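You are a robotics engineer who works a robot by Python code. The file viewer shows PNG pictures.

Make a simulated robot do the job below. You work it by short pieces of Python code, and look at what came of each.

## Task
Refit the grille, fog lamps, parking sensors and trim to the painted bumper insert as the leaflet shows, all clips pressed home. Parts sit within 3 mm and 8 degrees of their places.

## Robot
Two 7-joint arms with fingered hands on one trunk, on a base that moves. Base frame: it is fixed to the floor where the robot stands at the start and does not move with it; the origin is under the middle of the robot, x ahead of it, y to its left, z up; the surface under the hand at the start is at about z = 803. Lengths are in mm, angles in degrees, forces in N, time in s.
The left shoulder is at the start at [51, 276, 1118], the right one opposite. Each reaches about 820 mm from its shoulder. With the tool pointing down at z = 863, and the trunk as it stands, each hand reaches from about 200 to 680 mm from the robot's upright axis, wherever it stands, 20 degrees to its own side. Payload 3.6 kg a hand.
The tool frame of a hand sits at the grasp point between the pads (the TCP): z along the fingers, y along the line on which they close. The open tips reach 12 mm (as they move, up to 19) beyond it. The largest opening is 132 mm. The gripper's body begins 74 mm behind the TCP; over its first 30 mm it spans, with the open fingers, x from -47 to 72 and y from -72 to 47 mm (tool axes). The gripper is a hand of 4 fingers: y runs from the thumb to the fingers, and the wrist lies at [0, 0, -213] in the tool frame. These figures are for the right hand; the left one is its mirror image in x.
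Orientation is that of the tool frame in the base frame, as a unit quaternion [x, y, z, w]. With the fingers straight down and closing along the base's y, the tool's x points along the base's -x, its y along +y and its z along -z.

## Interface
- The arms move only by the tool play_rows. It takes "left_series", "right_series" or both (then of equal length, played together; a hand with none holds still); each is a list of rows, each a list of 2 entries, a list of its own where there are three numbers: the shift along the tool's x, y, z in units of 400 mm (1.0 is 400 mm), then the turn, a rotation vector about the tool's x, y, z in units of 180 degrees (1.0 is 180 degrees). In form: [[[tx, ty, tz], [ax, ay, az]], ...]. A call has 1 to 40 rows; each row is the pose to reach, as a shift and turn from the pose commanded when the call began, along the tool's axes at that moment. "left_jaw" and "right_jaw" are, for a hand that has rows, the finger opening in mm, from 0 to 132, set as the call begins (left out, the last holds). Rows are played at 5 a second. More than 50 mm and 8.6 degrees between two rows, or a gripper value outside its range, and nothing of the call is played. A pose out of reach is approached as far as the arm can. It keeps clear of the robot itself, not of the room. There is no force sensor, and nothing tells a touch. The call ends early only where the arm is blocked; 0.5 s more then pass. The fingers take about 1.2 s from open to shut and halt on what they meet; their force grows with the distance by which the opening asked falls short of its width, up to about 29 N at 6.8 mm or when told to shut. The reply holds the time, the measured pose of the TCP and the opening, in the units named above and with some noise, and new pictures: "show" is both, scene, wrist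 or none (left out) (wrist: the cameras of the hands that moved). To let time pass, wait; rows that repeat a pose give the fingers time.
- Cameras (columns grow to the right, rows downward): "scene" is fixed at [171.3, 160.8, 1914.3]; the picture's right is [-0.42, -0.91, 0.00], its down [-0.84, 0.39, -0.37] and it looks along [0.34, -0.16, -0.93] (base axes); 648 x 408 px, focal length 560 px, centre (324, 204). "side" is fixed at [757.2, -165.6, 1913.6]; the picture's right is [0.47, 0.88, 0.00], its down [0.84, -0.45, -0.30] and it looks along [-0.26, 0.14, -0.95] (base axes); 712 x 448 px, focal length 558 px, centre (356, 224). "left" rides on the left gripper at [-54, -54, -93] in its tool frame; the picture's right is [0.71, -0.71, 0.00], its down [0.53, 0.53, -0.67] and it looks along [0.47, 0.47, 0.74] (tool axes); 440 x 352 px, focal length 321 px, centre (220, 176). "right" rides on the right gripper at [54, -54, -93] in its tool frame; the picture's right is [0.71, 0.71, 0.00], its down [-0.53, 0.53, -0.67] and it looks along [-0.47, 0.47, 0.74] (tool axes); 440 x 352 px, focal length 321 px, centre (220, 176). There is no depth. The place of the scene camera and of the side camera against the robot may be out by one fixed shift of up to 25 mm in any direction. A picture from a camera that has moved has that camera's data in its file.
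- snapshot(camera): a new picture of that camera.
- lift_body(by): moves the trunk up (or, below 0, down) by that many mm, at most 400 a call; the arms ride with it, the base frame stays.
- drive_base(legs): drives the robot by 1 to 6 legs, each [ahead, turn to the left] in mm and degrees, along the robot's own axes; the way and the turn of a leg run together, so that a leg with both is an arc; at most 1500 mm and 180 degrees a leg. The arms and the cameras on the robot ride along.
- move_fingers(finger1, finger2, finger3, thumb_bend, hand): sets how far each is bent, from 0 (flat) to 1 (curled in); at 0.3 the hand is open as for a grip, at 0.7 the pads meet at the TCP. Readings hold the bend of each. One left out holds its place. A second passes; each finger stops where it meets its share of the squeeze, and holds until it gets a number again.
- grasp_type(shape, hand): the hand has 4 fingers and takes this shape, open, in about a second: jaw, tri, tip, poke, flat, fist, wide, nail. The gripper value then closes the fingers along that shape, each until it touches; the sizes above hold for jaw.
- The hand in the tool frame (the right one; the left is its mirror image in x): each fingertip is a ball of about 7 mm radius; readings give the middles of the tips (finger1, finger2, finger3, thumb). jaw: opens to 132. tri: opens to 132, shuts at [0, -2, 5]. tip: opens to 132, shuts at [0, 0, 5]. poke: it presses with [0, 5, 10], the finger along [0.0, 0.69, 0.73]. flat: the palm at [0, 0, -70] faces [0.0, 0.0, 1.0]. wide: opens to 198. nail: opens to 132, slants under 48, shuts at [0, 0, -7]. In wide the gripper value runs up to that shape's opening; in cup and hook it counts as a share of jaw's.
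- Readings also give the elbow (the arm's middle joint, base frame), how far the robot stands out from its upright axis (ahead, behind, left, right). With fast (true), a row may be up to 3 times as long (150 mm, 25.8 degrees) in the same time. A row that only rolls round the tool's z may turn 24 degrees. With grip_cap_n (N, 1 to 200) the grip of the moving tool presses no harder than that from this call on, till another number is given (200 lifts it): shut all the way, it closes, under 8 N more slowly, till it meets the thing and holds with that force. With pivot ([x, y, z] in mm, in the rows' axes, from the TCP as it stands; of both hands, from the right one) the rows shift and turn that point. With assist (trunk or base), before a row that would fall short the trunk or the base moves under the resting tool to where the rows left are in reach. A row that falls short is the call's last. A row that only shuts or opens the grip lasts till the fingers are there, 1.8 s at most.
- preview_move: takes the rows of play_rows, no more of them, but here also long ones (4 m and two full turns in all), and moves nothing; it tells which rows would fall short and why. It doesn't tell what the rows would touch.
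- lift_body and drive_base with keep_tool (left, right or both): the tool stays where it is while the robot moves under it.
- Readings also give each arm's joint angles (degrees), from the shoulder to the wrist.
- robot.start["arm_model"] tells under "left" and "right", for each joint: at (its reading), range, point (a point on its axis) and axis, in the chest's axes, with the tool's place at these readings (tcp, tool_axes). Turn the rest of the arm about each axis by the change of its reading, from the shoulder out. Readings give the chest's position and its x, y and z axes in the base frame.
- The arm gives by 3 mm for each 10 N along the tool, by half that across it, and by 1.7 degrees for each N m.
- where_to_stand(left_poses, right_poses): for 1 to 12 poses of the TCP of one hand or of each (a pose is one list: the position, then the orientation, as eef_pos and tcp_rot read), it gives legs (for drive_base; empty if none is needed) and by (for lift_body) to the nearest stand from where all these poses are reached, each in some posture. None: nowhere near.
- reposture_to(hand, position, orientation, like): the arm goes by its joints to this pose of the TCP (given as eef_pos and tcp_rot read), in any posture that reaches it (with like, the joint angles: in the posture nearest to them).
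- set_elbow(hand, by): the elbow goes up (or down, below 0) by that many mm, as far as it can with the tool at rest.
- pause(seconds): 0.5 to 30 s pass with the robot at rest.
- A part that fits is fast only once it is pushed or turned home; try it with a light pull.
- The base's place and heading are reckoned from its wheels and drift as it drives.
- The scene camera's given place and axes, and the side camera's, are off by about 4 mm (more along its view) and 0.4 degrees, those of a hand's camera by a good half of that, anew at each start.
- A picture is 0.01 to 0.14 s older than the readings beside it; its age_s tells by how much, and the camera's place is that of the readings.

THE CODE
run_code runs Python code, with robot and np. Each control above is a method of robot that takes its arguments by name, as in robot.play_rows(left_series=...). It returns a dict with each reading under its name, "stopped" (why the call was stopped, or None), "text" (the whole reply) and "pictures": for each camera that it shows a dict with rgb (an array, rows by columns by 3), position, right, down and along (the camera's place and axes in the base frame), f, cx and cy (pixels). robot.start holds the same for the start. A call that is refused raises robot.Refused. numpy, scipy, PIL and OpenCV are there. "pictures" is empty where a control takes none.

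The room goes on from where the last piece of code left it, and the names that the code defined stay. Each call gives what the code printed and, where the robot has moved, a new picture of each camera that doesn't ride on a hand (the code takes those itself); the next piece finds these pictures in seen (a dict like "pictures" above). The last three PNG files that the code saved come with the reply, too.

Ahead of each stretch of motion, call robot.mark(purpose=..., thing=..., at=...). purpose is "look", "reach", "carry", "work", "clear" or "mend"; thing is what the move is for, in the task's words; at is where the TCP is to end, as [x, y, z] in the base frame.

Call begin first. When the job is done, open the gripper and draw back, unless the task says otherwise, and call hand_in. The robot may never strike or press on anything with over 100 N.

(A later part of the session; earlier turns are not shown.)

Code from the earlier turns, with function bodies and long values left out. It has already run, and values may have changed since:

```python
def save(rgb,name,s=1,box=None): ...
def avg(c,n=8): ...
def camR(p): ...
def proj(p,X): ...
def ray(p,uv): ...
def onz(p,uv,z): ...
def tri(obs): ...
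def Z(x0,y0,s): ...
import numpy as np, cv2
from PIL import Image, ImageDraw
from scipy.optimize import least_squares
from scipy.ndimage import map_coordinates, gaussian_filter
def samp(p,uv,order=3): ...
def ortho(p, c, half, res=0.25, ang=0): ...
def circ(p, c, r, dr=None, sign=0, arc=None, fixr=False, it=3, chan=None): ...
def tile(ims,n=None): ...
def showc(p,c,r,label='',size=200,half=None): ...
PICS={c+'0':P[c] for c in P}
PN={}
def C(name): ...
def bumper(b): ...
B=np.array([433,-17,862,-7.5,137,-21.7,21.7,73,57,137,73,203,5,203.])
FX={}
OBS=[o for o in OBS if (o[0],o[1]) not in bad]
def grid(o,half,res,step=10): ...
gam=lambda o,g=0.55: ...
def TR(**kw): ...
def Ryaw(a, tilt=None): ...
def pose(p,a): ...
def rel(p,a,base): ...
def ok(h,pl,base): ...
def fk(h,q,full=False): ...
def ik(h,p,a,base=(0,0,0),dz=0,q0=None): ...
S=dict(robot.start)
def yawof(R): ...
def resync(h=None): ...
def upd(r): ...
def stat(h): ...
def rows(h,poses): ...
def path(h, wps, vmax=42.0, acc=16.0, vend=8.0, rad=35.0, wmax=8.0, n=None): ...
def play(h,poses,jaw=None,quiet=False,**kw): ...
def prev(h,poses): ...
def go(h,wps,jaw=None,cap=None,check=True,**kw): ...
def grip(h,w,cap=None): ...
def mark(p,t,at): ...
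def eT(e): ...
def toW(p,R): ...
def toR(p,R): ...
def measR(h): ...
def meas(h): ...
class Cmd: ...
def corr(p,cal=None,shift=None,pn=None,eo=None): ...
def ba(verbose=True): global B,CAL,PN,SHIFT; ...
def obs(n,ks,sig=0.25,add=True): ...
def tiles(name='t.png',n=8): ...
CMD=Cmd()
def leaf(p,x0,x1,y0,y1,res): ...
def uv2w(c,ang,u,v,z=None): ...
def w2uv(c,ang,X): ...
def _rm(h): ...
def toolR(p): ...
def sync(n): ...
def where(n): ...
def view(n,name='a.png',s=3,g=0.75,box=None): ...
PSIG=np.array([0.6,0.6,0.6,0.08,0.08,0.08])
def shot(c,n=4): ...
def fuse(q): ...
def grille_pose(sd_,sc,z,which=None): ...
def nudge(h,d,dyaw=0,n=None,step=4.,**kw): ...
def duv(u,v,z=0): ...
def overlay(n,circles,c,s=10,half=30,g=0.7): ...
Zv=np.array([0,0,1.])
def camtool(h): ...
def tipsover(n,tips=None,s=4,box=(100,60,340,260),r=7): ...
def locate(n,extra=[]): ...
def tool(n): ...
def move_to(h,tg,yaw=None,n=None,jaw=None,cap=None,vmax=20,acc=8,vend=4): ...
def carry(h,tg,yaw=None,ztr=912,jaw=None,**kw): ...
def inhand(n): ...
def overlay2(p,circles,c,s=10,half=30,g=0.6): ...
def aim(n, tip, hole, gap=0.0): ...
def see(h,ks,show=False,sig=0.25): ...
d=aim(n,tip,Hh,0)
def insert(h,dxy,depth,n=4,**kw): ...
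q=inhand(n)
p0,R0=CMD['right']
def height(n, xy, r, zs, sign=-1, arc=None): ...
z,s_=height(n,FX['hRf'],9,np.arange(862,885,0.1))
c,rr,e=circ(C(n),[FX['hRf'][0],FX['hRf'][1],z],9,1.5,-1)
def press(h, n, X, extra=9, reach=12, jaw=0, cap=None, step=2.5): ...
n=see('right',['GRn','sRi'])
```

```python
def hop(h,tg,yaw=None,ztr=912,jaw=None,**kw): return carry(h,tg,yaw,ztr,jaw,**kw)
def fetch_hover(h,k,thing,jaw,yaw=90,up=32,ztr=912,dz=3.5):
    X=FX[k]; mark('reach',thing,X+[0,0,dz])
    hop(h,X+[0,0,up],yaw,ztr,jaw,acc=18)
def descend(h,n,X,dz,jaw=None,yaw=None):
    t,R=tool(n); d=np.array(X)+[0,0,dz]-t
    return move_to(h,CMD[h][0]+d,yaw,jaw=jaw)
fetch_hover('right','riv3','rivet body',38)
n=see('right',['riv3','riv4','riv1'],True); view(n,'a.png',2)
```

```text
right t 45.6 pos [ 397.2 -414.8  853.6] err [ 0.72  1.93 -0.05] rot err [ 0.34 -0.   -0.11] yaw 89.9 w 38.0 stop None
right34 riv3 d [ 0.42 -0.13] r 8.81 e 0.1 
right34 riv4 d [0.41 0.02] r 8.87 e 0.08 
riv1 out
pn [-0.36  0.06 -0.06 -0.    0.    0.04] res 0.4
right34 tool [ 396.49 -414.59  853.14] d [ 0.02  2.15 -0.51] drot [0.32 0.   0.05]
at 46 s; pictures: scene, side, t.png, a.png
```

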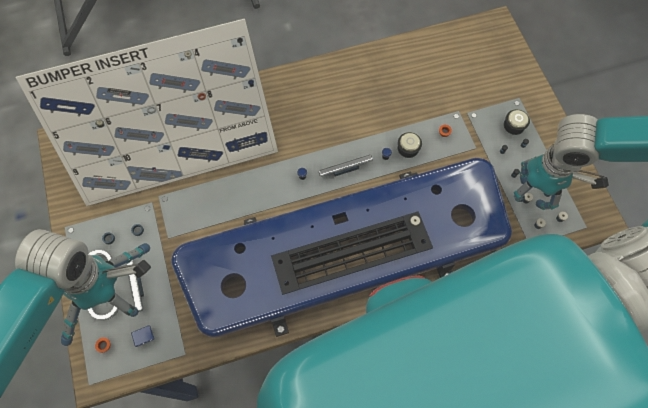

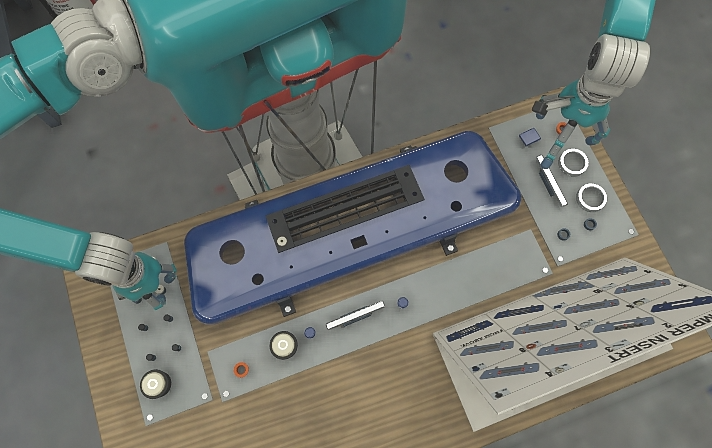

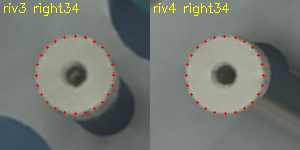

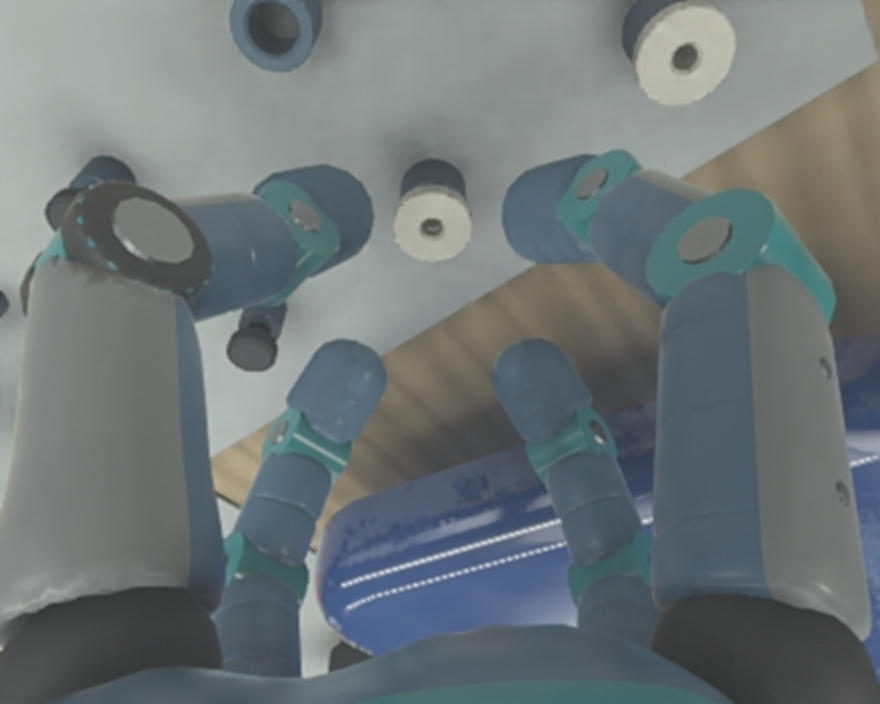

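```python
def head_in_hand(n,z0,rh=2.3,dzh=0.6,sz=0.5,sign=1):
    q=inhand(n); T=PICS[n]['tips']; mid=np.array([(T[0,0]+T[2,0])/2,(T[1,1]+T[3,1])/2])
    c,rr,e=circ(q,[mid[0]-0.4,mid[1]+0.4,z0+dzh],rh,1.3,sign); u=proj(q,c)
    s=least_squares(lambda x:np.r_[(proj(q,x+[0,0,dzh])-u)/0.15,(x[:2]-mid)/0.45,(x[2]-z0)/sz],[0,0,z0])
    print('in hand',s.x,'raw',c,round(rr,2),round(e,2),'mid',mid); return s.x
def pick_rivet(k,n,others):
    sync(n); move_to('right',FX[k]+[0,0,3.3],90,jaw=30)
    n=see('right',[k]+others); t,R=tool(n); x=R.T@(FX[k]-t); print('in tool',x)
    assert np.linalg.norm(x[:2])<2 and abs(x[2]-3.3)<1.2
    grip('right',0,cap=14); print(S['right_fingertips'])
    assert 11<S['right_width']<19
    return x
def over_hole(G,ks,x):
    mark('carry','rivet body',FX[G]+[0,0,13])
    carry('right',FX[G]+[0,0,33],90); print(S['right_joint angles'])
    n=see('right',ks,True); hd=head_in_hand(n,x[2]-0.8)
    q=inhand(n); Image.fromarray(tile([overlay2(q,[(hd,9),(hd,3.3),(hd+18.5*Zv,4)],hd+14*Zv,9,40),cv2.resize(gam(PICS[n]['rgb'],0.7),None,fx=2,fy=2)],2)).save('a.png')
    return n,hd
x=pick_rivet('riv3',n,['riv4'])
n,hd=over_hole('GRn',['GRn','sRo','sRi','senR'],x)
```

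```text
sync right34 tool [ 396.49 -414.59  853.14] d [ 0.02  2.15 -0.51] drot [0.32 0.   0.05]
right t 46.8 pos [ 395.9 -416.8  825. ] err [-0.58 -0.07  0.05] rot err [-0.34 -0.11  0.  ] yaw 90.0 w 29.9 stop None
right35 riv3 d [-0.26  0.12] r 8.83 e 0.06 
right35 riv4 d [-0.31  0.12] r 8.9 e 0.05 
pn [ 0.29 -0.07 -0.07 -0.   -0.01 -0.01] res 0.0
right35 tool [ 396.95 -417.06  825.22] d [ 0.47 -0.32  0.27] drot [-0.37 -0.14  0.03]
in tool [0.48 0.35 3.57]
right t 48.2 pos [ 395.7 -416.7  825.1] err [-0.78  0.03  0.15] rot err [-0.34 -0.11  0.  ] yaw 90.0 w 13.5 stop None
[[11.5, -0.3, 6.7], [0.1, 13.2, 4.9], [-12.8, -0.2, 4.8], [0.2, -11.9, 4.5]]
right t 51.2 pos [ 394.9 -158.3  896.8] err [ 0.1  -0.14 -1.22] rot err [-0.34 -0.11  0.  ] yaw 90.0 w 13.6 stop None
[48.8, 43.8, -66.7, 136.9, 61.8, -100.0, 5.9]
right36 GRn d [-0.27 -0.66] r 3.6 e 0.25 BAD
right36 sRo d [ 1.97 -0.79] r 2.69 e 0.16 
right36 sRi d [-0.75  0.25] r 3.12 e 0.05 
senR out
pn [-0.17  0.74 -0.84  0.12  0.03 -0.07] res 7.8
right36 tool [ 394.74 -157.55  896.52] d [-0.06  0.61 -1.51] drot [-0.26 -0.08 -0.08]
in hand [-0.73  0.4   2.68] raw [-0.78  0.45  3.37] 2.94 0.06 mid [-0.35  0.65]
at 51 s; pictures: scene, side, t.png, a.png
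```

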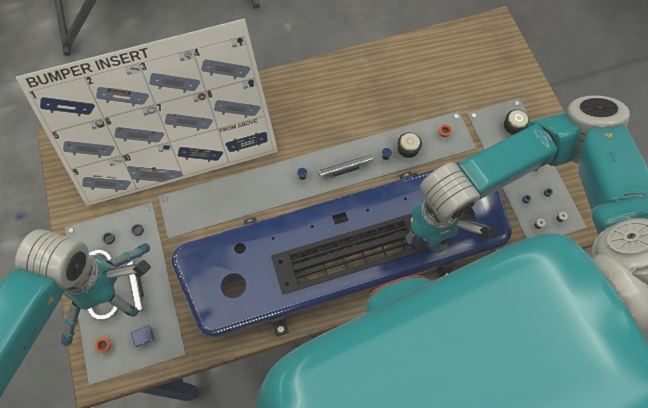

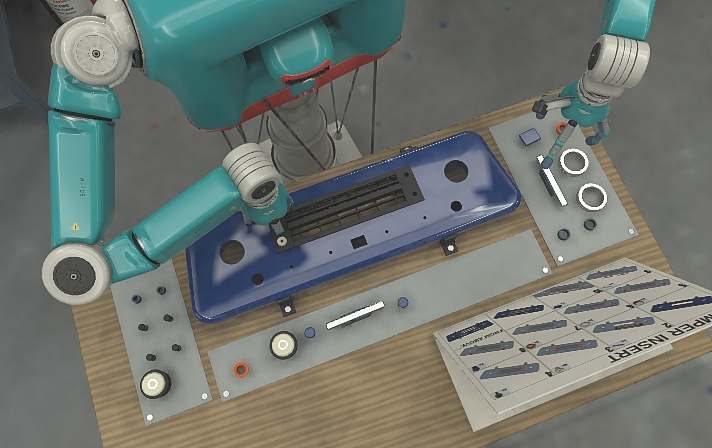

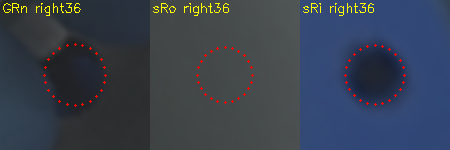

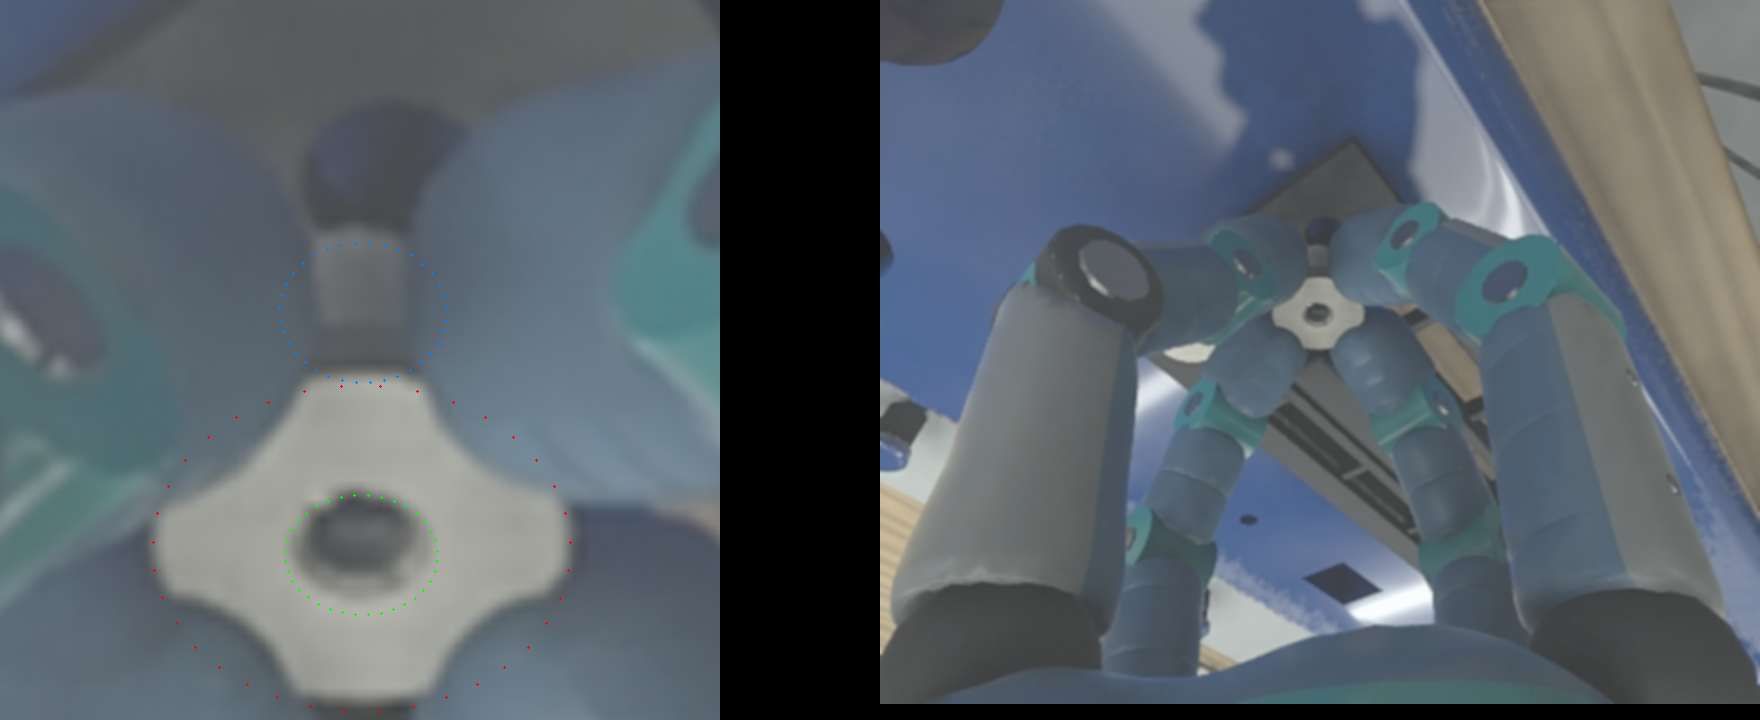

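```python
OBS[:]=[o for o in OBS if not(o[0]=='right36')]
lib8=r'''
def e_circ(c,r,arc=(0,360),step=None):
    t=np.radians(np.arange(arc[0],arc[1],step or max(4,min(15,np.degrees(1.0/r))))); N=np.stack([np.cos(t),np.sin(t),0*t],1); return np.array(c)+r*N,N
def e_line(A,Bp,step=2.):
    A=np.array(A,float);Bp=np.array(Bp,float); L=np.linalg.norm(Bp-A); t=np.arange(step/2,L,step)/L; d=(Bp-A)/L
    return A+np.outer(t,Bp-A),np.tile([d[1],-d[0],0],(len(t),1))
def BW(u,v,z=0): return uv2w(B,B[3],u,v,B[2]+z)
def seg_d(P2,a,b):
    ab=b-a; t=np.clip(((P2-a)@ab)/(ab@ab+1e-9),0,1); return np.linalg.norm(P2-(a+t[:,None]*ab),axis=1),t
def occluded(n,uv,held=0):
    p=PICS[n]; ct=camtool(p['cam']); m=np.zeros(len(uv),bool)
    for T in p['tips']:
        i=0 if abs(T[0])>abs(T[1]) else 1; e=np.zeros(3); e[i]=np.sign(T[i]); rt=abs(T[i])
        pts=[(e*(rt+0.5)+[0,0,T[2]],8.6),(e*(0.86*rt+14)+[0,0,-9],10.0),(e*(0.58*rt+31)+[0,0,-38],12.5),(e*38+[0,0,-78],13)]
        for (A,ra),(Bp,rb) in zip(pts[:-1],pts[1:]):
            for s in np.linspace(0,1,7):
                X=A+(Bp-A)*s; dep=(X-ct['position'])@ct['along']
                if dep>8: m|=np.linalg.norm(uv-proj(ct,X),axis=1)<(ra+(rb-ra)*s)*320.9/dep
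    m|=uv[:,1]>305
    if held: m|=np.linalg.norm(uv-proj(ct,np.array([0,0,5.])),axis=1)<held*2.6
    return m
def edge_meas(p,X,N,win,thr=1.2):
    u0=proj(p,X); T=np.cross(N,[0,0,1.]); tv=proj(p,X+0.1*T)-u0; tv/=np.linalg.norm(tv,axis=1,keepdims=True); nv=np.stack([tv[:,1],-tv[:,0]],1)
    s=np.arange(-win-1.5,win+1.51,0.1); I=0
    for k in(-0.6,0,0.6): I=I+samp(p,u0[:,None]+s[None,:,None]*nv[:,None]+k*tv[:,None]).astype(float)/3
    G=np.linalg.norm(gaussian_filter(np.sqrt(np.clip(I,1,None))*10,(0,5,0),order=(0,1,0),mode='nearest'),axis=2)*10
    Gi=G[:,15:-15]; j=Gi.argmax(1); g=Gi.max(1); ok=(g>thr)&(j>0)&(j<Gi.shape[1]-1)
    return u0+s[15:-15][j][:,None]*nv,nv,ok
def edgefit(n,els,held=0,draw=None,wins=(5,2.5,1.8)):
    X=np.concatenate([e[0] for e in els]); N=np.concatenate([e[1] for e in els]); p0=PICS[n]; x=np.zeros(6)
    q=corr(p0,pn=x); u=proj(q,X); keep=((X-q['position'])@q['along']>20)&(u[:,0]>4)&(u[:,0]<436)&(u[:,1]>4)&(u[:,1]<348)&~occluded(n,u,held); X=X[keep];N=N[keep]
    for win in wins:
        U,nv,ok=edge_meas(corr(p0,pn=x),X,N,win)
        def f(y):
            r=np.sum((proj(corr(p0,pn=y),X[ok])-U[ok])*nv[ok],1)/0.25; sc=win/1.2
            return np.r_[r/np.sqrt(1+(r/sc)**2)*0.5,y/PSIG]
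        s=least_squares(f,x); x=s.x
    r=np.sum((proj(corr(p0,pn=x),X)-U)*nv,1); good=ok&(np.abs(r)<0.6); PN[n]=x
    sd=np.sqrt(np.diag(np.linalg.inv(s.jac.T@s.jac)))
    print('edgefit',n,'pn',x,'sd',sd[:3],'n',len(X),'good',good.sum(),'rms',np.sqrt(np.mean(r[good]**2)).round(2))
    im=np.ascontiguousarray(cv2.resize(gam(p0['rgb'],0.65),None,fx=2.5,fy=2.5,interpolation=cv2.INTER_CUBIC))
    for a,g in zip(proj(corr(p0,pn=x),X)*2.5,good): cv2.circle(im,(int(a[0]),int(a[1])),1,(0,255,0) if g else (255,0,0),-1)
    return im
def model(skip=()):
    E=[]
    for k in ['sRo','sRi','sLi','sLo']:
        if k not in skip: E.append(e_circ(FX[k],3.12))
    for k in ['senR','senL']:
        if k not in skip: E.append(e_circ(FX[k],11.25))
    for k in ['lampR','lampL']:
        if k not in skip: E.append(e_circ(FX[k],24.3))
    for k in ['GLf','GLn','GRf','GRn']:
        if k not in skip: E.append(e_circ(FX[k],4.75))
        elif k in RIV: E.append(e_circ(RIV[k],8.9))
    if 'tow' not in skip:
        c=[(63.75,-14.2),(63.75,14.2),(84.25,14.2),(84.25,-14.2)]
        for i in range(4): E.append(e_line(BW(*c[i]),BW(*c[(i+1)%4])))
    if 'grille' not in skip:
        for sg in(-1,1):
            c=[(-39.9,119*sg),(-39.9,152*sg),(39.9,152*sg),(39.9,119*sg)]
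            for i in range(3): E.append(e_line(BW(c[i][0]+GO[0],c[i][1]+GO[1],5),BW(c[i+1][0]+GO[0],c[i+1][1]+GO[1],5),3.))
    return E
def circ_in_hand(n,z0,r,arcs,sz=0.5,win=3.5,sxy=0.45):
    q=inhand(n); T=PICS[n]['tips']; mid=np.array([(T[0,0]+T[2,0])/2,(T[1,1]+T[3,1])/2]); x=np.r_[mid,z0]
    E=[e_circ([0,0,0],r,a,3) for a in arcs]; X=np.concatenate([e[0] for e in E]); N=np.concatenate([e[1] for e in E])
    for w in(win,2,1.5):
        U,nv,ok=edge_meas(q,X+x,N,w)
        def f(y):
            r_=np.sum((proj(q,X[ok]+y)-U[ok])*nv[ok],1)/0.25
            return np.r_[0.5*r_/np.sqrt(1+(r_/(w/1.2))**2),(y[:2]-mid)/sxy,(y[2]-z0)/sz]
        x=least_squares(f,x).x
    r_=np.sum((proj(q,X+x)-U)*nv,1); print('in hand',x,'mid',mid,'good',(ok&(np.abs(r_)<0.5)).sum(),'of',len(X)); return x
'''
exec(lib8)
GO=(0.45,-0.5); RIV={}
c,rr,e=circ(C('right32'),[FX['hRf'][0],FX['hRf'][1],868.4],9,1.5,-1); RIV['GRf']=c
DONE=['GRf']
DIAG=[(a-11,a+12) for a in(45,135,225,315)]
im=edgefit('right36',model(DONE),held=10); where('right36')
hd=circ_in_hand('right36',2.8,8.9,DIAG)
hd1=circ_in_hand('right29',2.6,8.9,DIAG)
def handview(n,circles,c,s=9,half=40):
    return overlay2(inhand(n),circles,c,s,half)
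t,R=tool('right36'); Ht=R.T@(FX['GRn']-t); print(Ht)
Image.fromarray(np.hstack([handview('right36',[(hd,9),(hd,3.3),(hd+18.5*Zv,4),(Ht,4.75)],hd+14*Zv,11,40),im])).save('a.png')
```

```text
edgefit right36 pn [ 0.25 -0.93  0.13  0.06 -0.04 -0.  ] sd [0.16 0.15 0.19] n 110 good 103 rms 0.27
right36 tool [ 395.21 -159.24  897.5 ] d [ 0.41 -1.08 -0.52] drot [-0.32 -0.15 -0.  ]
in hand [-0.38  0.09  2.86] mid [-0.35  0.65] good 32 of 32
in hand [0.31 0.46 2.38] mid [0.15 0.35] good 22 of 32
[ 0.49  1.26 32.47]
at 51 s; pictures: a.png
```

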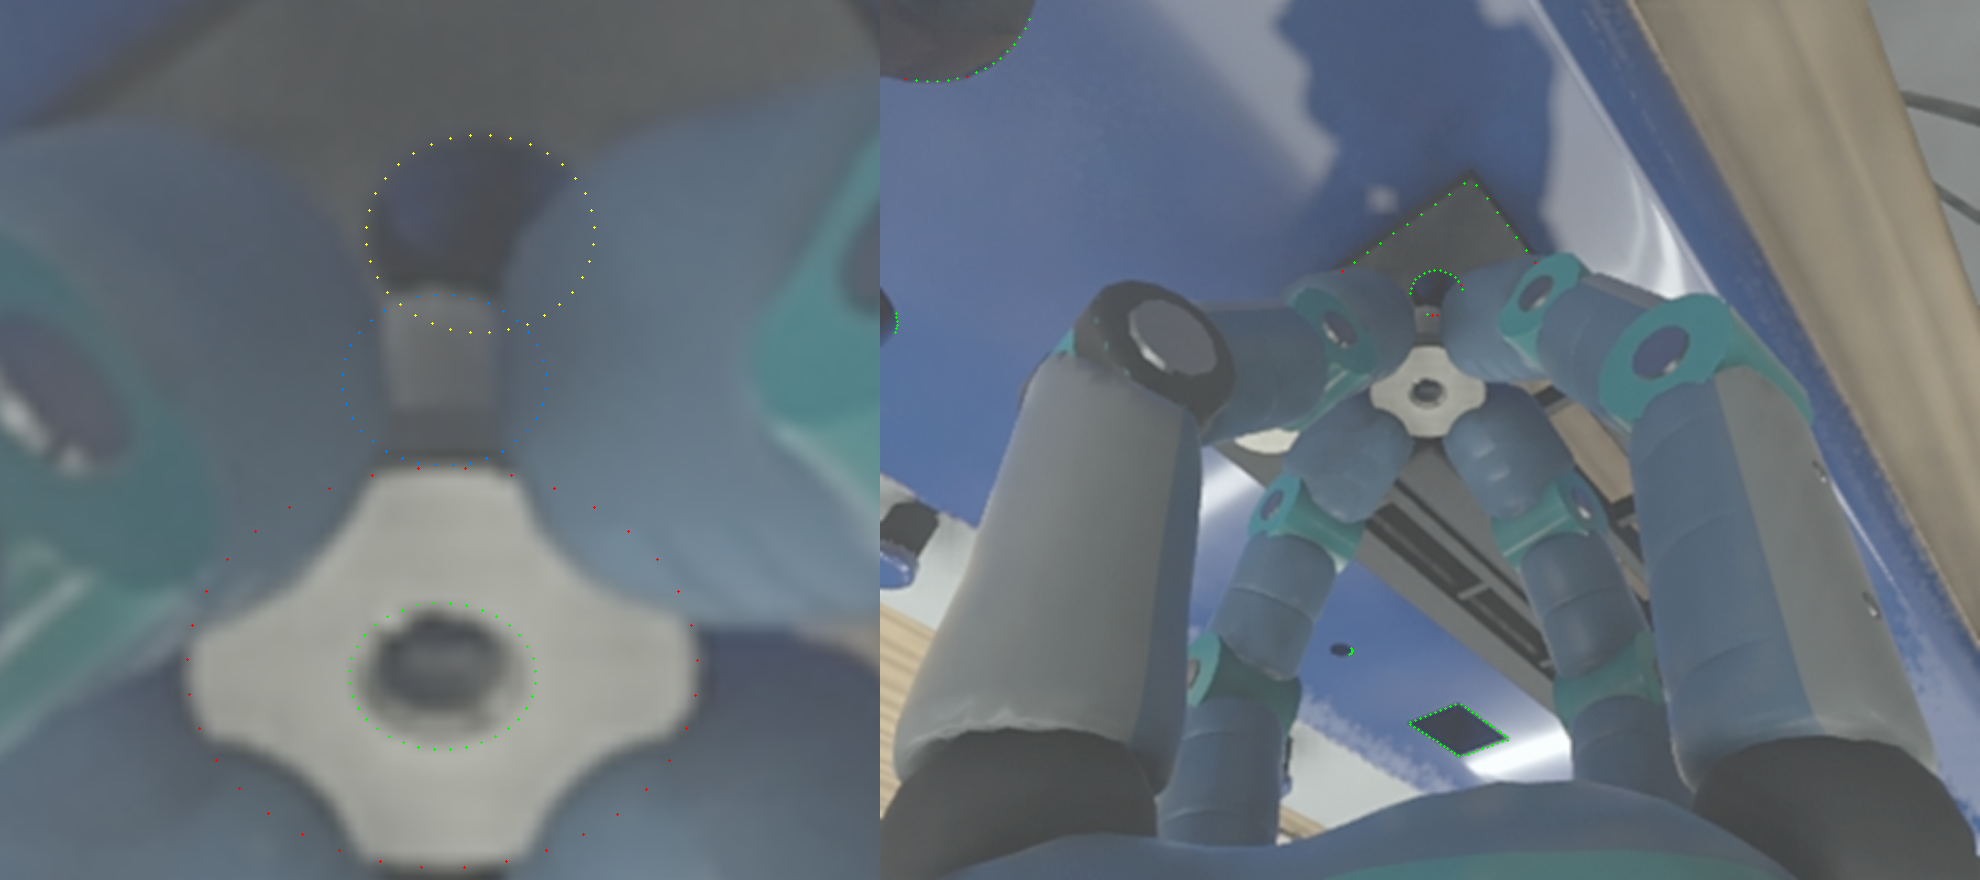

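```python
def see2(h,held=0,show=None):
    n=shot(h); im=edgefit(n,model(DONE),held); where(n)
    if show: Image.fromarray(im).save(show)
    return n
def put_rivet(G,n,hd):
    tip=hd+[-0.15,-0.15,19]; Hh=0.3*FX[G]+0.7*FX['h'+G[1:]]; Hh[2]=FX[G][2]
    nudge('right',aim(n,tip,Hh,1.8),n=3)
    n=see2('right',10); d=aim(n,tip,Hh,0); t,R=tool(n)
    im1=overlay2(C(n),[(FX[G],4.75),(t+R@tip,4)],FX[G],10,35)
    assert np.linalg.norm(d[:2])<1.3
    r=insert('right',d,-d[2]+8.0); print(S['right_fingertips'])
    n=see2('right',10); h2=circ_in_hand(n,hd[2],8.9,DIAG)
    t,R=tool(n); print('head z',(t+R@h2)-FX[G])
    Image.fromarray(np.hstack([im1,handview(n,[(h2,9)],hd+5*Zv,10,35)])).save('a.png')
    return n,r,h2
n,r,h2=put_rivet('GRn','right36',hd)
```

```text
aim [-1.2   1.68 -8.82]
right t 52.1 pos [ 394.2 -158.4  889.1] err [ 0.6  -1.93 -0.11] rot err [-0.34 -0.11  0.  ] yaw 90.0 w 13.6 stop None
edgefit right37 pn [ 0.31  0.27  0.04 -0.02  0.    0.01] sd [0.2  0.16 0.19] n 62 good 55 rms 0.2
right37 tool [ 393.89 -157.23  888.18] d [ 0.29 -0.76 -1.02] drot [-0.42 -0.1   0.01]
aim [ 0.14 -0.29 -1.3 ]
right t 53.4 pos [ 394.6 -159.3  879.1] err [ 0.86 -2.54 -0.81] rot err [-0.23 -0.23  0.  ] yaw 90.0 w 13.6 stop None
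[[12.1, -0.1, 4.5], [0.1, 13.2, 4.9], [-12.8, -0.2, 4.8], [0.2, -11.9, 4.5]]
edgefit right38 pn [-0.68  0.76  0.1   0.03  0.02  0.02] sd [0.23 0.18 0.22] n 39 good 32 rms 0.16
right38 tool [ 394.24 -158.25  879.64] d [ 0.5  -1.49 -0.26] drot [-0.28 -0.15  0.07]
in hand [-0.43  0.16  2.91] mid [-0.35  0.65] good 32 of 32
head z [-0.13  0.05 11.71]
at 53 s; pictures: scene, side, a.png
```

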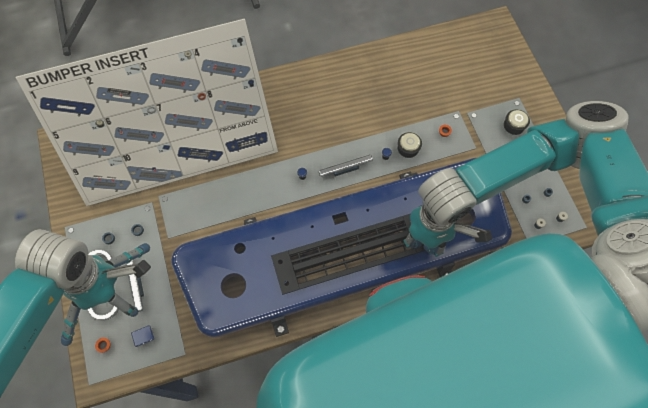

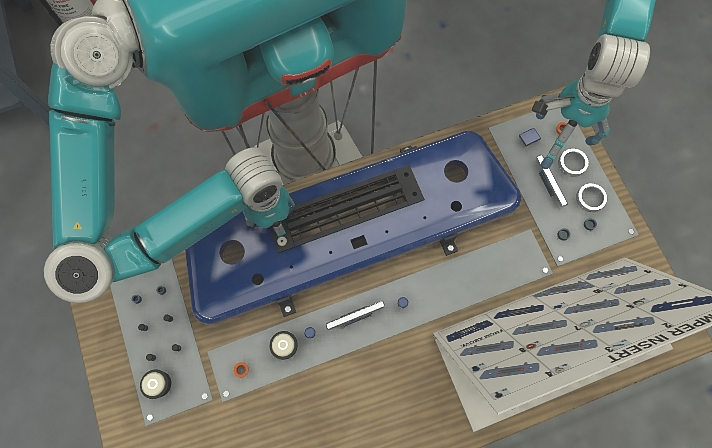

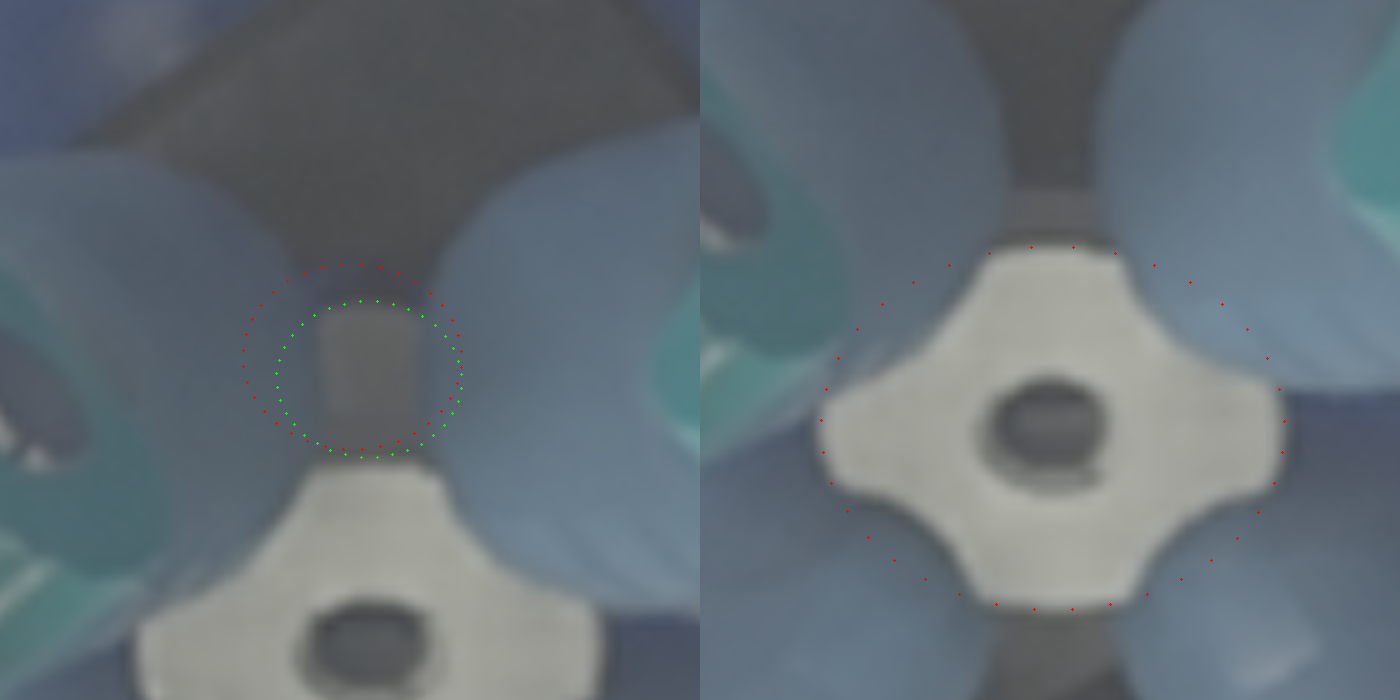

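```python
def seat_rivet(G):
    mark('work','rivet body',FX[G]+[0,0,14])
    p0,R0=CMD['right']
    play('right',[(p0+[0,0,z],R0) for z in(0.3,0.8,5,10,13)],jaw=28)
    DONE.append(G); n=see2('right'); Hh=0.5*FX[G]+0.5*FX['h'+G[1:]]
    z,s_=height(n,Hh,8.9,np.arange(862,885,0.1)); c,rr,e=circ(C(n),[Hh[0],Hh[1],z],8.9,1.5,-1); print('head',c-FX['h'+G[1:]],rr,e,s_)
    view(n,'b.png',2)
    assert z-B[2]<12 and e<0.2
    RIV[G]=c
    press('right',n,c,extra=9)
seat_rivet('GRn')
fetch_hover('right','riv1','rivet body',38)
n=see('right',['riv1','riv4'],True); view(n,'a.png',2)
```

```text
right t 55.8 pos [ 394.3 -158.6  893.1] err [ 0.56 -1.84  0.19] rot err [-0.46 -0.23  0.  ] yaw 90.0 w 27.4 stop None
edgefit right39 pn [-0.04  0.52 -0.36  0.06 -0.03  0.02] sd [0.19 0.16 0.2 ] n 101 good 85 rms 0.22
right39 tool [ 394.33 -157.7   892.39] d [ 0.59 -0.94 -0.51] drot [-0.37 -0.26  0.03]
head [ 0.01 -0.25  8.58] 8.994266836228054 0.05179625008822447 58.1
right t 57.6 pos [ 394.5 -157.3  882.2] err [ 0.57 -0.43 10.09] rot err [-0.23 -0.46  0.23] yaw 90.2 w 0.0 stop None
[[9.3, -0.2, 6.4], [-0.1, 5.2, 6.2], [-9.1, -1.0, 7.6], [-0.1, -4.9, 5.8]]
Traceback (most recent call last):
  File "code45", line 13, in <module>
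    fetch_hover('right','riv1','rivet body',38)
    ~~~~~~~~~~~^^^^^^^^^^^^^^^^^^^^^^^^^^^^^^^^
  File "code41", line 5, in fetch_hover
    hop(h,X+[0,0,up],yaw,ztr,jaw,acc=18)
    ~~~^^^^^^^^^^^^^^^^^^^^^^^^^^^^^^^^^
  File "code41", line 2, in hop
    def hop(h,tg,yaw=None,ztr=912,jaw=None,**kw): return carry(h,tg,yaw,ztr,jaw,**kw)
                                                         ~~~~~^^^^^^^^^^^^^^^^^^^^^^^
  File "code35", line 12, in carry
    r=go(h,w,jaw,**{**dict(rad=30,vend=6,acc=14),**kw})
RuntimeError: right hand would fall short: row 4, 5, 6, 7, 8, 9, 10, 11, 12, 13 (row 4: joint 4, 6 at its end (1 is at the shoulder); short by 42.0 mm and 0.0 degrees; another posture of the arm reaches the last pose; with assist the robot looks for a place from which the rows are in reach)
right fingertips at the last pose, as now bent (base frame): [[321.0, -459.0, 848.0], [330.0, -454.0, 848.0], [339.0, -459.0, 847.0], [330.0, -464.0, 848.0]]
at 58 s; pictures: scene, side, b.png
```

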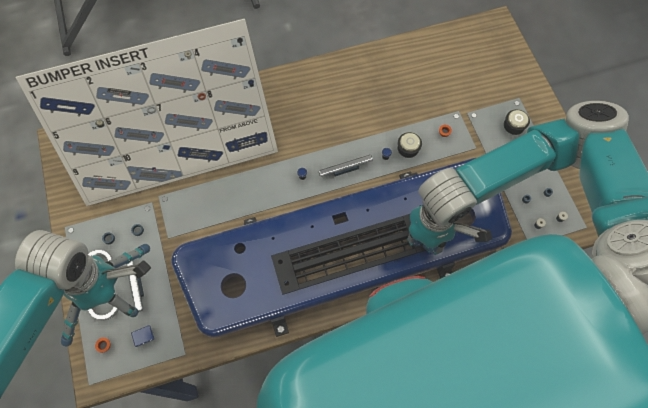

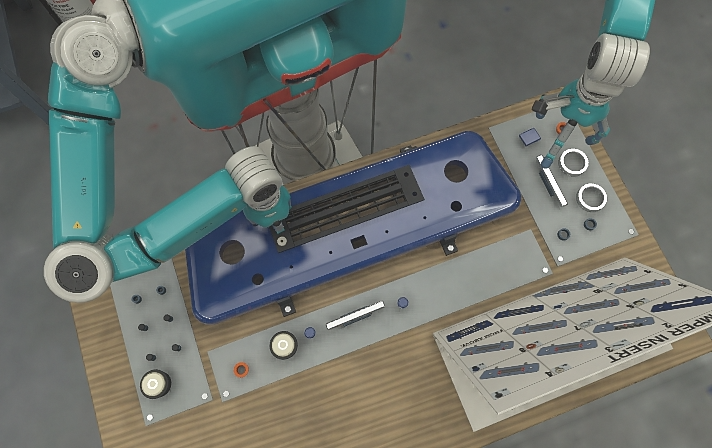

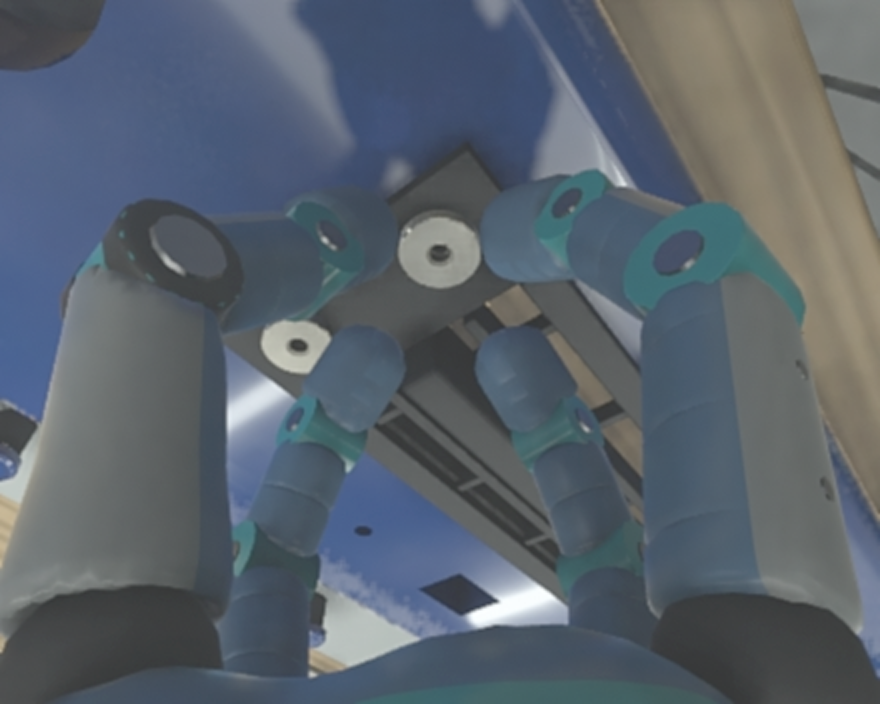

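```python
Hh=0.5*FX['GRf']+0.5*FX['hRf']
z,s_=height('right39',Hh,8.9,np.arange(862,885,0.1)); c,rr,e=circ(C('right39'),[Hh[0],Hh[1],z],8.9,1.5,-1); print('first head after press',c-FX['hRf'],rr,e,s_)
p0=CMD['right'][0]; X=FX['riv1']
for w in ([([p0[0]+5,p0[1],905],90),([420,-280,905],90),([385,-410,895],90),([X[0]+3,X[1],872],90),(X+[0,0,32],90)],):
    ps=path('right',w,rad=50,acc=18); print(len(ps),prev('right',ps)); print(np.array([p for p,R in ps]).round(0).tolist())
```

```text
first head after press [ 0.16 -0.04  8.98] 8.862458692108312 0.05377475862791847 49.5
12 every row is in reach
right fingertips at the last pose, as now bent (base frame): [[321.0, -459.0, 848.0], [330.0, -454.0, 848.0], [339.0, -459.0, 847.0], [330.0, -464.0, 848.0]]
[[397.0, -157.0, 890.0], [404.0, -187.0, 904.0], [411.0, -228.0, 905.0], [415.0, -270.0, 904.0], [411.0, -311.0, 902.0], [401.0, -352.0, 899.0], [388.0, -392.0, 895.0], [366.0, -427.0, 887.0], [346.0, -447.0, 877.0], [335.0, -456.0, 868.0], [332.0, -458.0, 862.0], [330.0, -458.0, 854.0]]
at 58 s; pictures: scene, side
```

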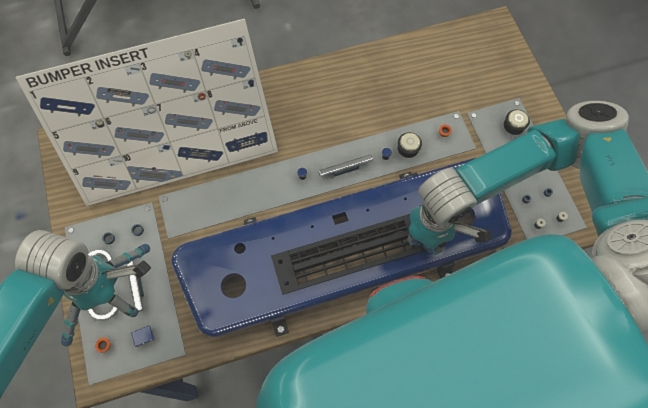

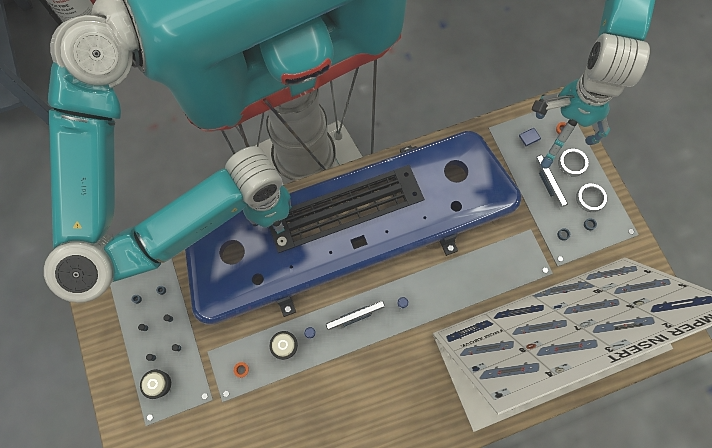

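```python
mark('reach','rivet body',X+[0,0,3.3])
go('right',[([p0[0],p0[1],907],90),([420,-280,905],90),([385,-410,895],90),([X[0]+3,X[1],872],90),(X+[0,0,32],90)],jaw=38,rad=50,acc=16,vend=6)
print(S['right_joint angles'])
n=see('right',['riv1'],True); view(n,'a.png',2)
x=pick_rivet('riv1',n,[])
p0=CMD['right'][0]; H=FX['GLf']
W=[([p0[0],p0[1],875],90),([385,-410,905],90),([430,-280,915],90),([H[0],H[1],915],90),(H+[0,0,34],90)]
ps=path('right',W,rad=40,acc=14,vend=6); print(len(ps),prev('right',ps)); print(np.array([p for p,R in ps]).round(0).tolist())
```

```text
right t 60.7 pos [ 329.8 -460.6  854. ] err [-0.48 -2.12  0.37] rot err [-0.34 -0.23 -0.11] yaw 89.9 w 38.8 stop None
[15.3, 106.4, -63.6, 135.2, 62.7, -44.8, -40.1]
right40 riv1 d [ 0.83 -0.55] r 9.0 e 0.09 
pn [-0.7   0.51 -0.06  0.02  0.03  0.02] res 0.2
right40 tool [ 329.72 -459.75  854.4 ] d [-0.56 -1.27  0.77] drot [-0.37 -0.09 -0.05]
sync right40 tool [ 329.72 -459.75  854.4 ] d [-0.56 -1.27  0.77] drot [-0.37 -0.09 -0.05]
right t 62.1 pos [ 331.5 -458.7  825.9] err [ 1.22 -0.22  0.97] rot err [-0.   -0.34  0.  ] yaw 90.0 w 29.2 stop None
right41 riv1 d [ 1.08 -0.56] r 8.99 e 0.07 
pn [-0.92  0.58 -0.13  0.01  0.02  0.02] res 0.2
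right41 tool [ 330.11 -457.97  824.8 ] d [-0.17  0.51 -0.14] drot [ 0.   -0.27  0.04]
in tool [-0.16 -0.51  3.16]
right t 63.4 pos [ 331.5 -458.7  825.9] err [ 1.22 -0.22  0.97] rot err [-0.   -0.34  0.  ] yaw 90.0 w 14.3 stop None
[[11.9, 0.3, 4.9], [-0.7, 12.6, 4.0], [-13.5, 0.0, 5.1], [-0.3, -12.2, 5.2]]
20 every row is in reach
right fingertips at the last pose, as now bent (base frame): [[464.0, 110.0, 895.0], [476.0, 123.0, 896.0], [489.0, 110.0, 895.0], [476.0, 98.0, 895.0]]
[[330.0, -458.0, 839.0], [334.0, -456.0, 866.0], [358.0, -434.0, 890.0], [384.0, -403.0, 903.0], [401.0, -365.0, 908.0], [414.0, -326.0, 911.0], [426.0, -286.0, 914.0], [434.0, -245.0, 915.0], [439.0, -203.0, 915.0], [444.0, -162.0, 915.0], [448.0, -120.0, 915.0], [453.0, -78.0, 915.0], [458.0, -37.0, 915.0], [463.0, 5.0, 915.0], [468.0, 46.0, 915.0], [471.0, 78.0, 915.0], [473.0, 98.0, 913.0], [475.0, 108.0, 910.0], [475.0, 110.0, 905.0], [475.0, 110.0, 899.0]]
at 63 s; pictures: scene, side, t.png, a.png
```

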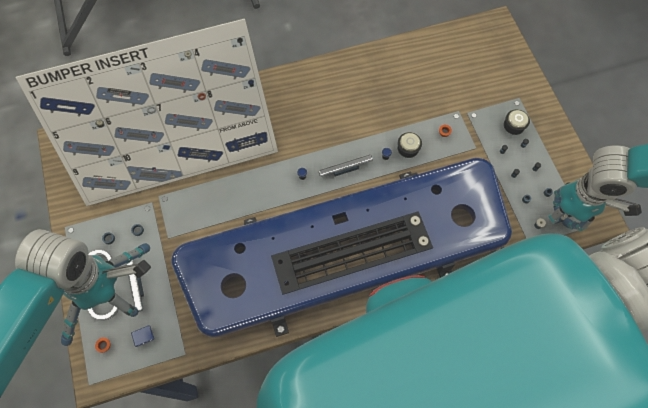

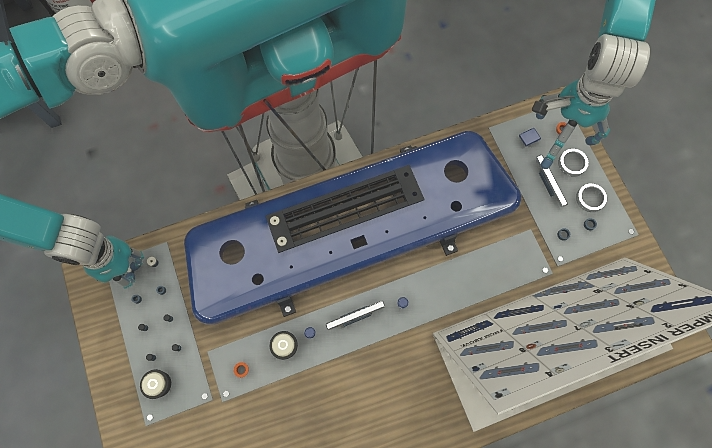

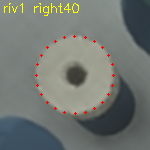

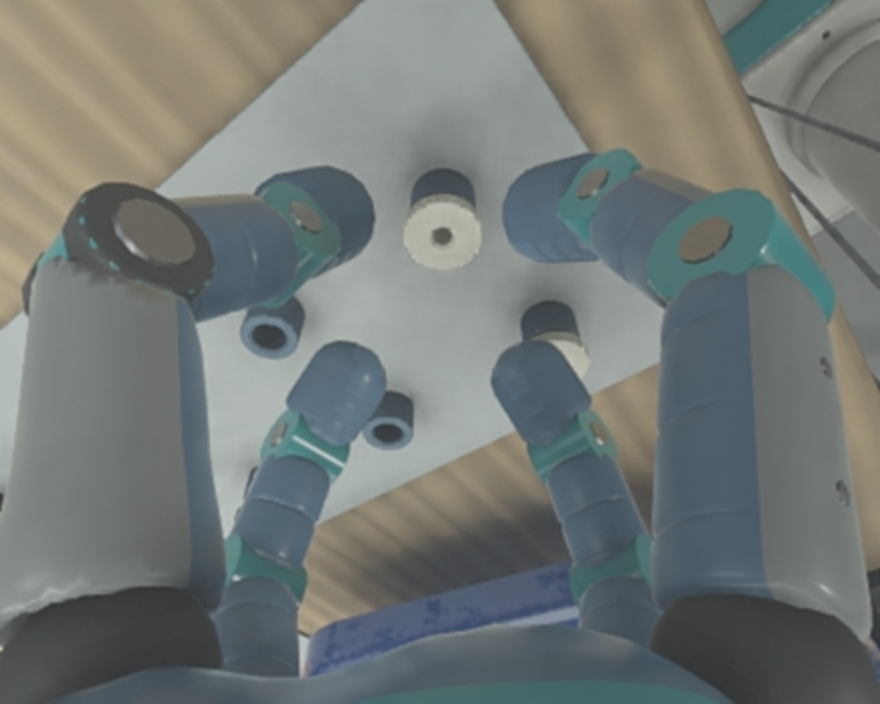

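```python
def lift_go(h,up,W,jaw=None,**kw):
    # first straight up by the listed heights, then on along W without a stop
    p0,R0=CMD[h]; pre=[(p0+[0,0,z],R0) for z in up]; CMD[h]=pre[-1]
    try: ps=pre+path(h,W,**{**dict(rad=40,acc=16,vend=6),**kw})
    finally: CMD[h]=(p0,R0)
    t=prev(h,ps)
    if 'short' in t: raise RuntimeError(t)
    r=play(h,ps,jaw)
    if r['stopped']: resync(h)
    return r
mark('carry','rivet body',H+[0,0,14])
lift_go('right',[6,18],W); print(S['right_joint angles'])
n=shot('right'); im=edgefit(n,model(DONE),10); t,R=where(n)
hd=circ_in_hand(n,x[2]-0.7,8.9,DIAG); Ht=R.T@(H-t); print(Ht)
Image.fromarray(np.hstack([handview(n,[(hd,9),(hd,3.3),(hd+19*Zv,4),(Ht,4.75)],hd+14*Zv,11,40),im])).save('a.png')
p0,R0=CMD['right']; print(prev('right',[(p0-[0,0,28],R0)]))
```

```text
right t 68.1 pos [477.1 110.5 901. ] err [2.23 0.71 1.98] rot err [0.23 0.11 0.  ] yaw 90.0 w 14.3 stop None
[72.3, -1.9, -70.4, 78.2, 66.3, -92.8, 0.2]
edgefit right42 pn [-0.38 -0.34  0.26 -0.    0.03 -0.03] sd [0.16 0.16 0.16] n 161 good 157 rms 0.23
right42 tool [476.32 110.47 900.79] d [1.45 0.67 1.78] drot [ 0.23  0.13 -0.04]
in hand [-1.12  0.27  2.06] mid [-0.8  0.2] good 24 of 32
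[ 1.37 -0.82 35.78]
every row is in reach
right fingertips at the last pose, as now bent (base frame): [[464.0, 110.0, 867.0], [476.0, 123.0, 868.0], [489.0, 110.0, 867.0], [476.0, 98.0, 867.0]]
at 68 s; pictures: scene, side, a.png
```

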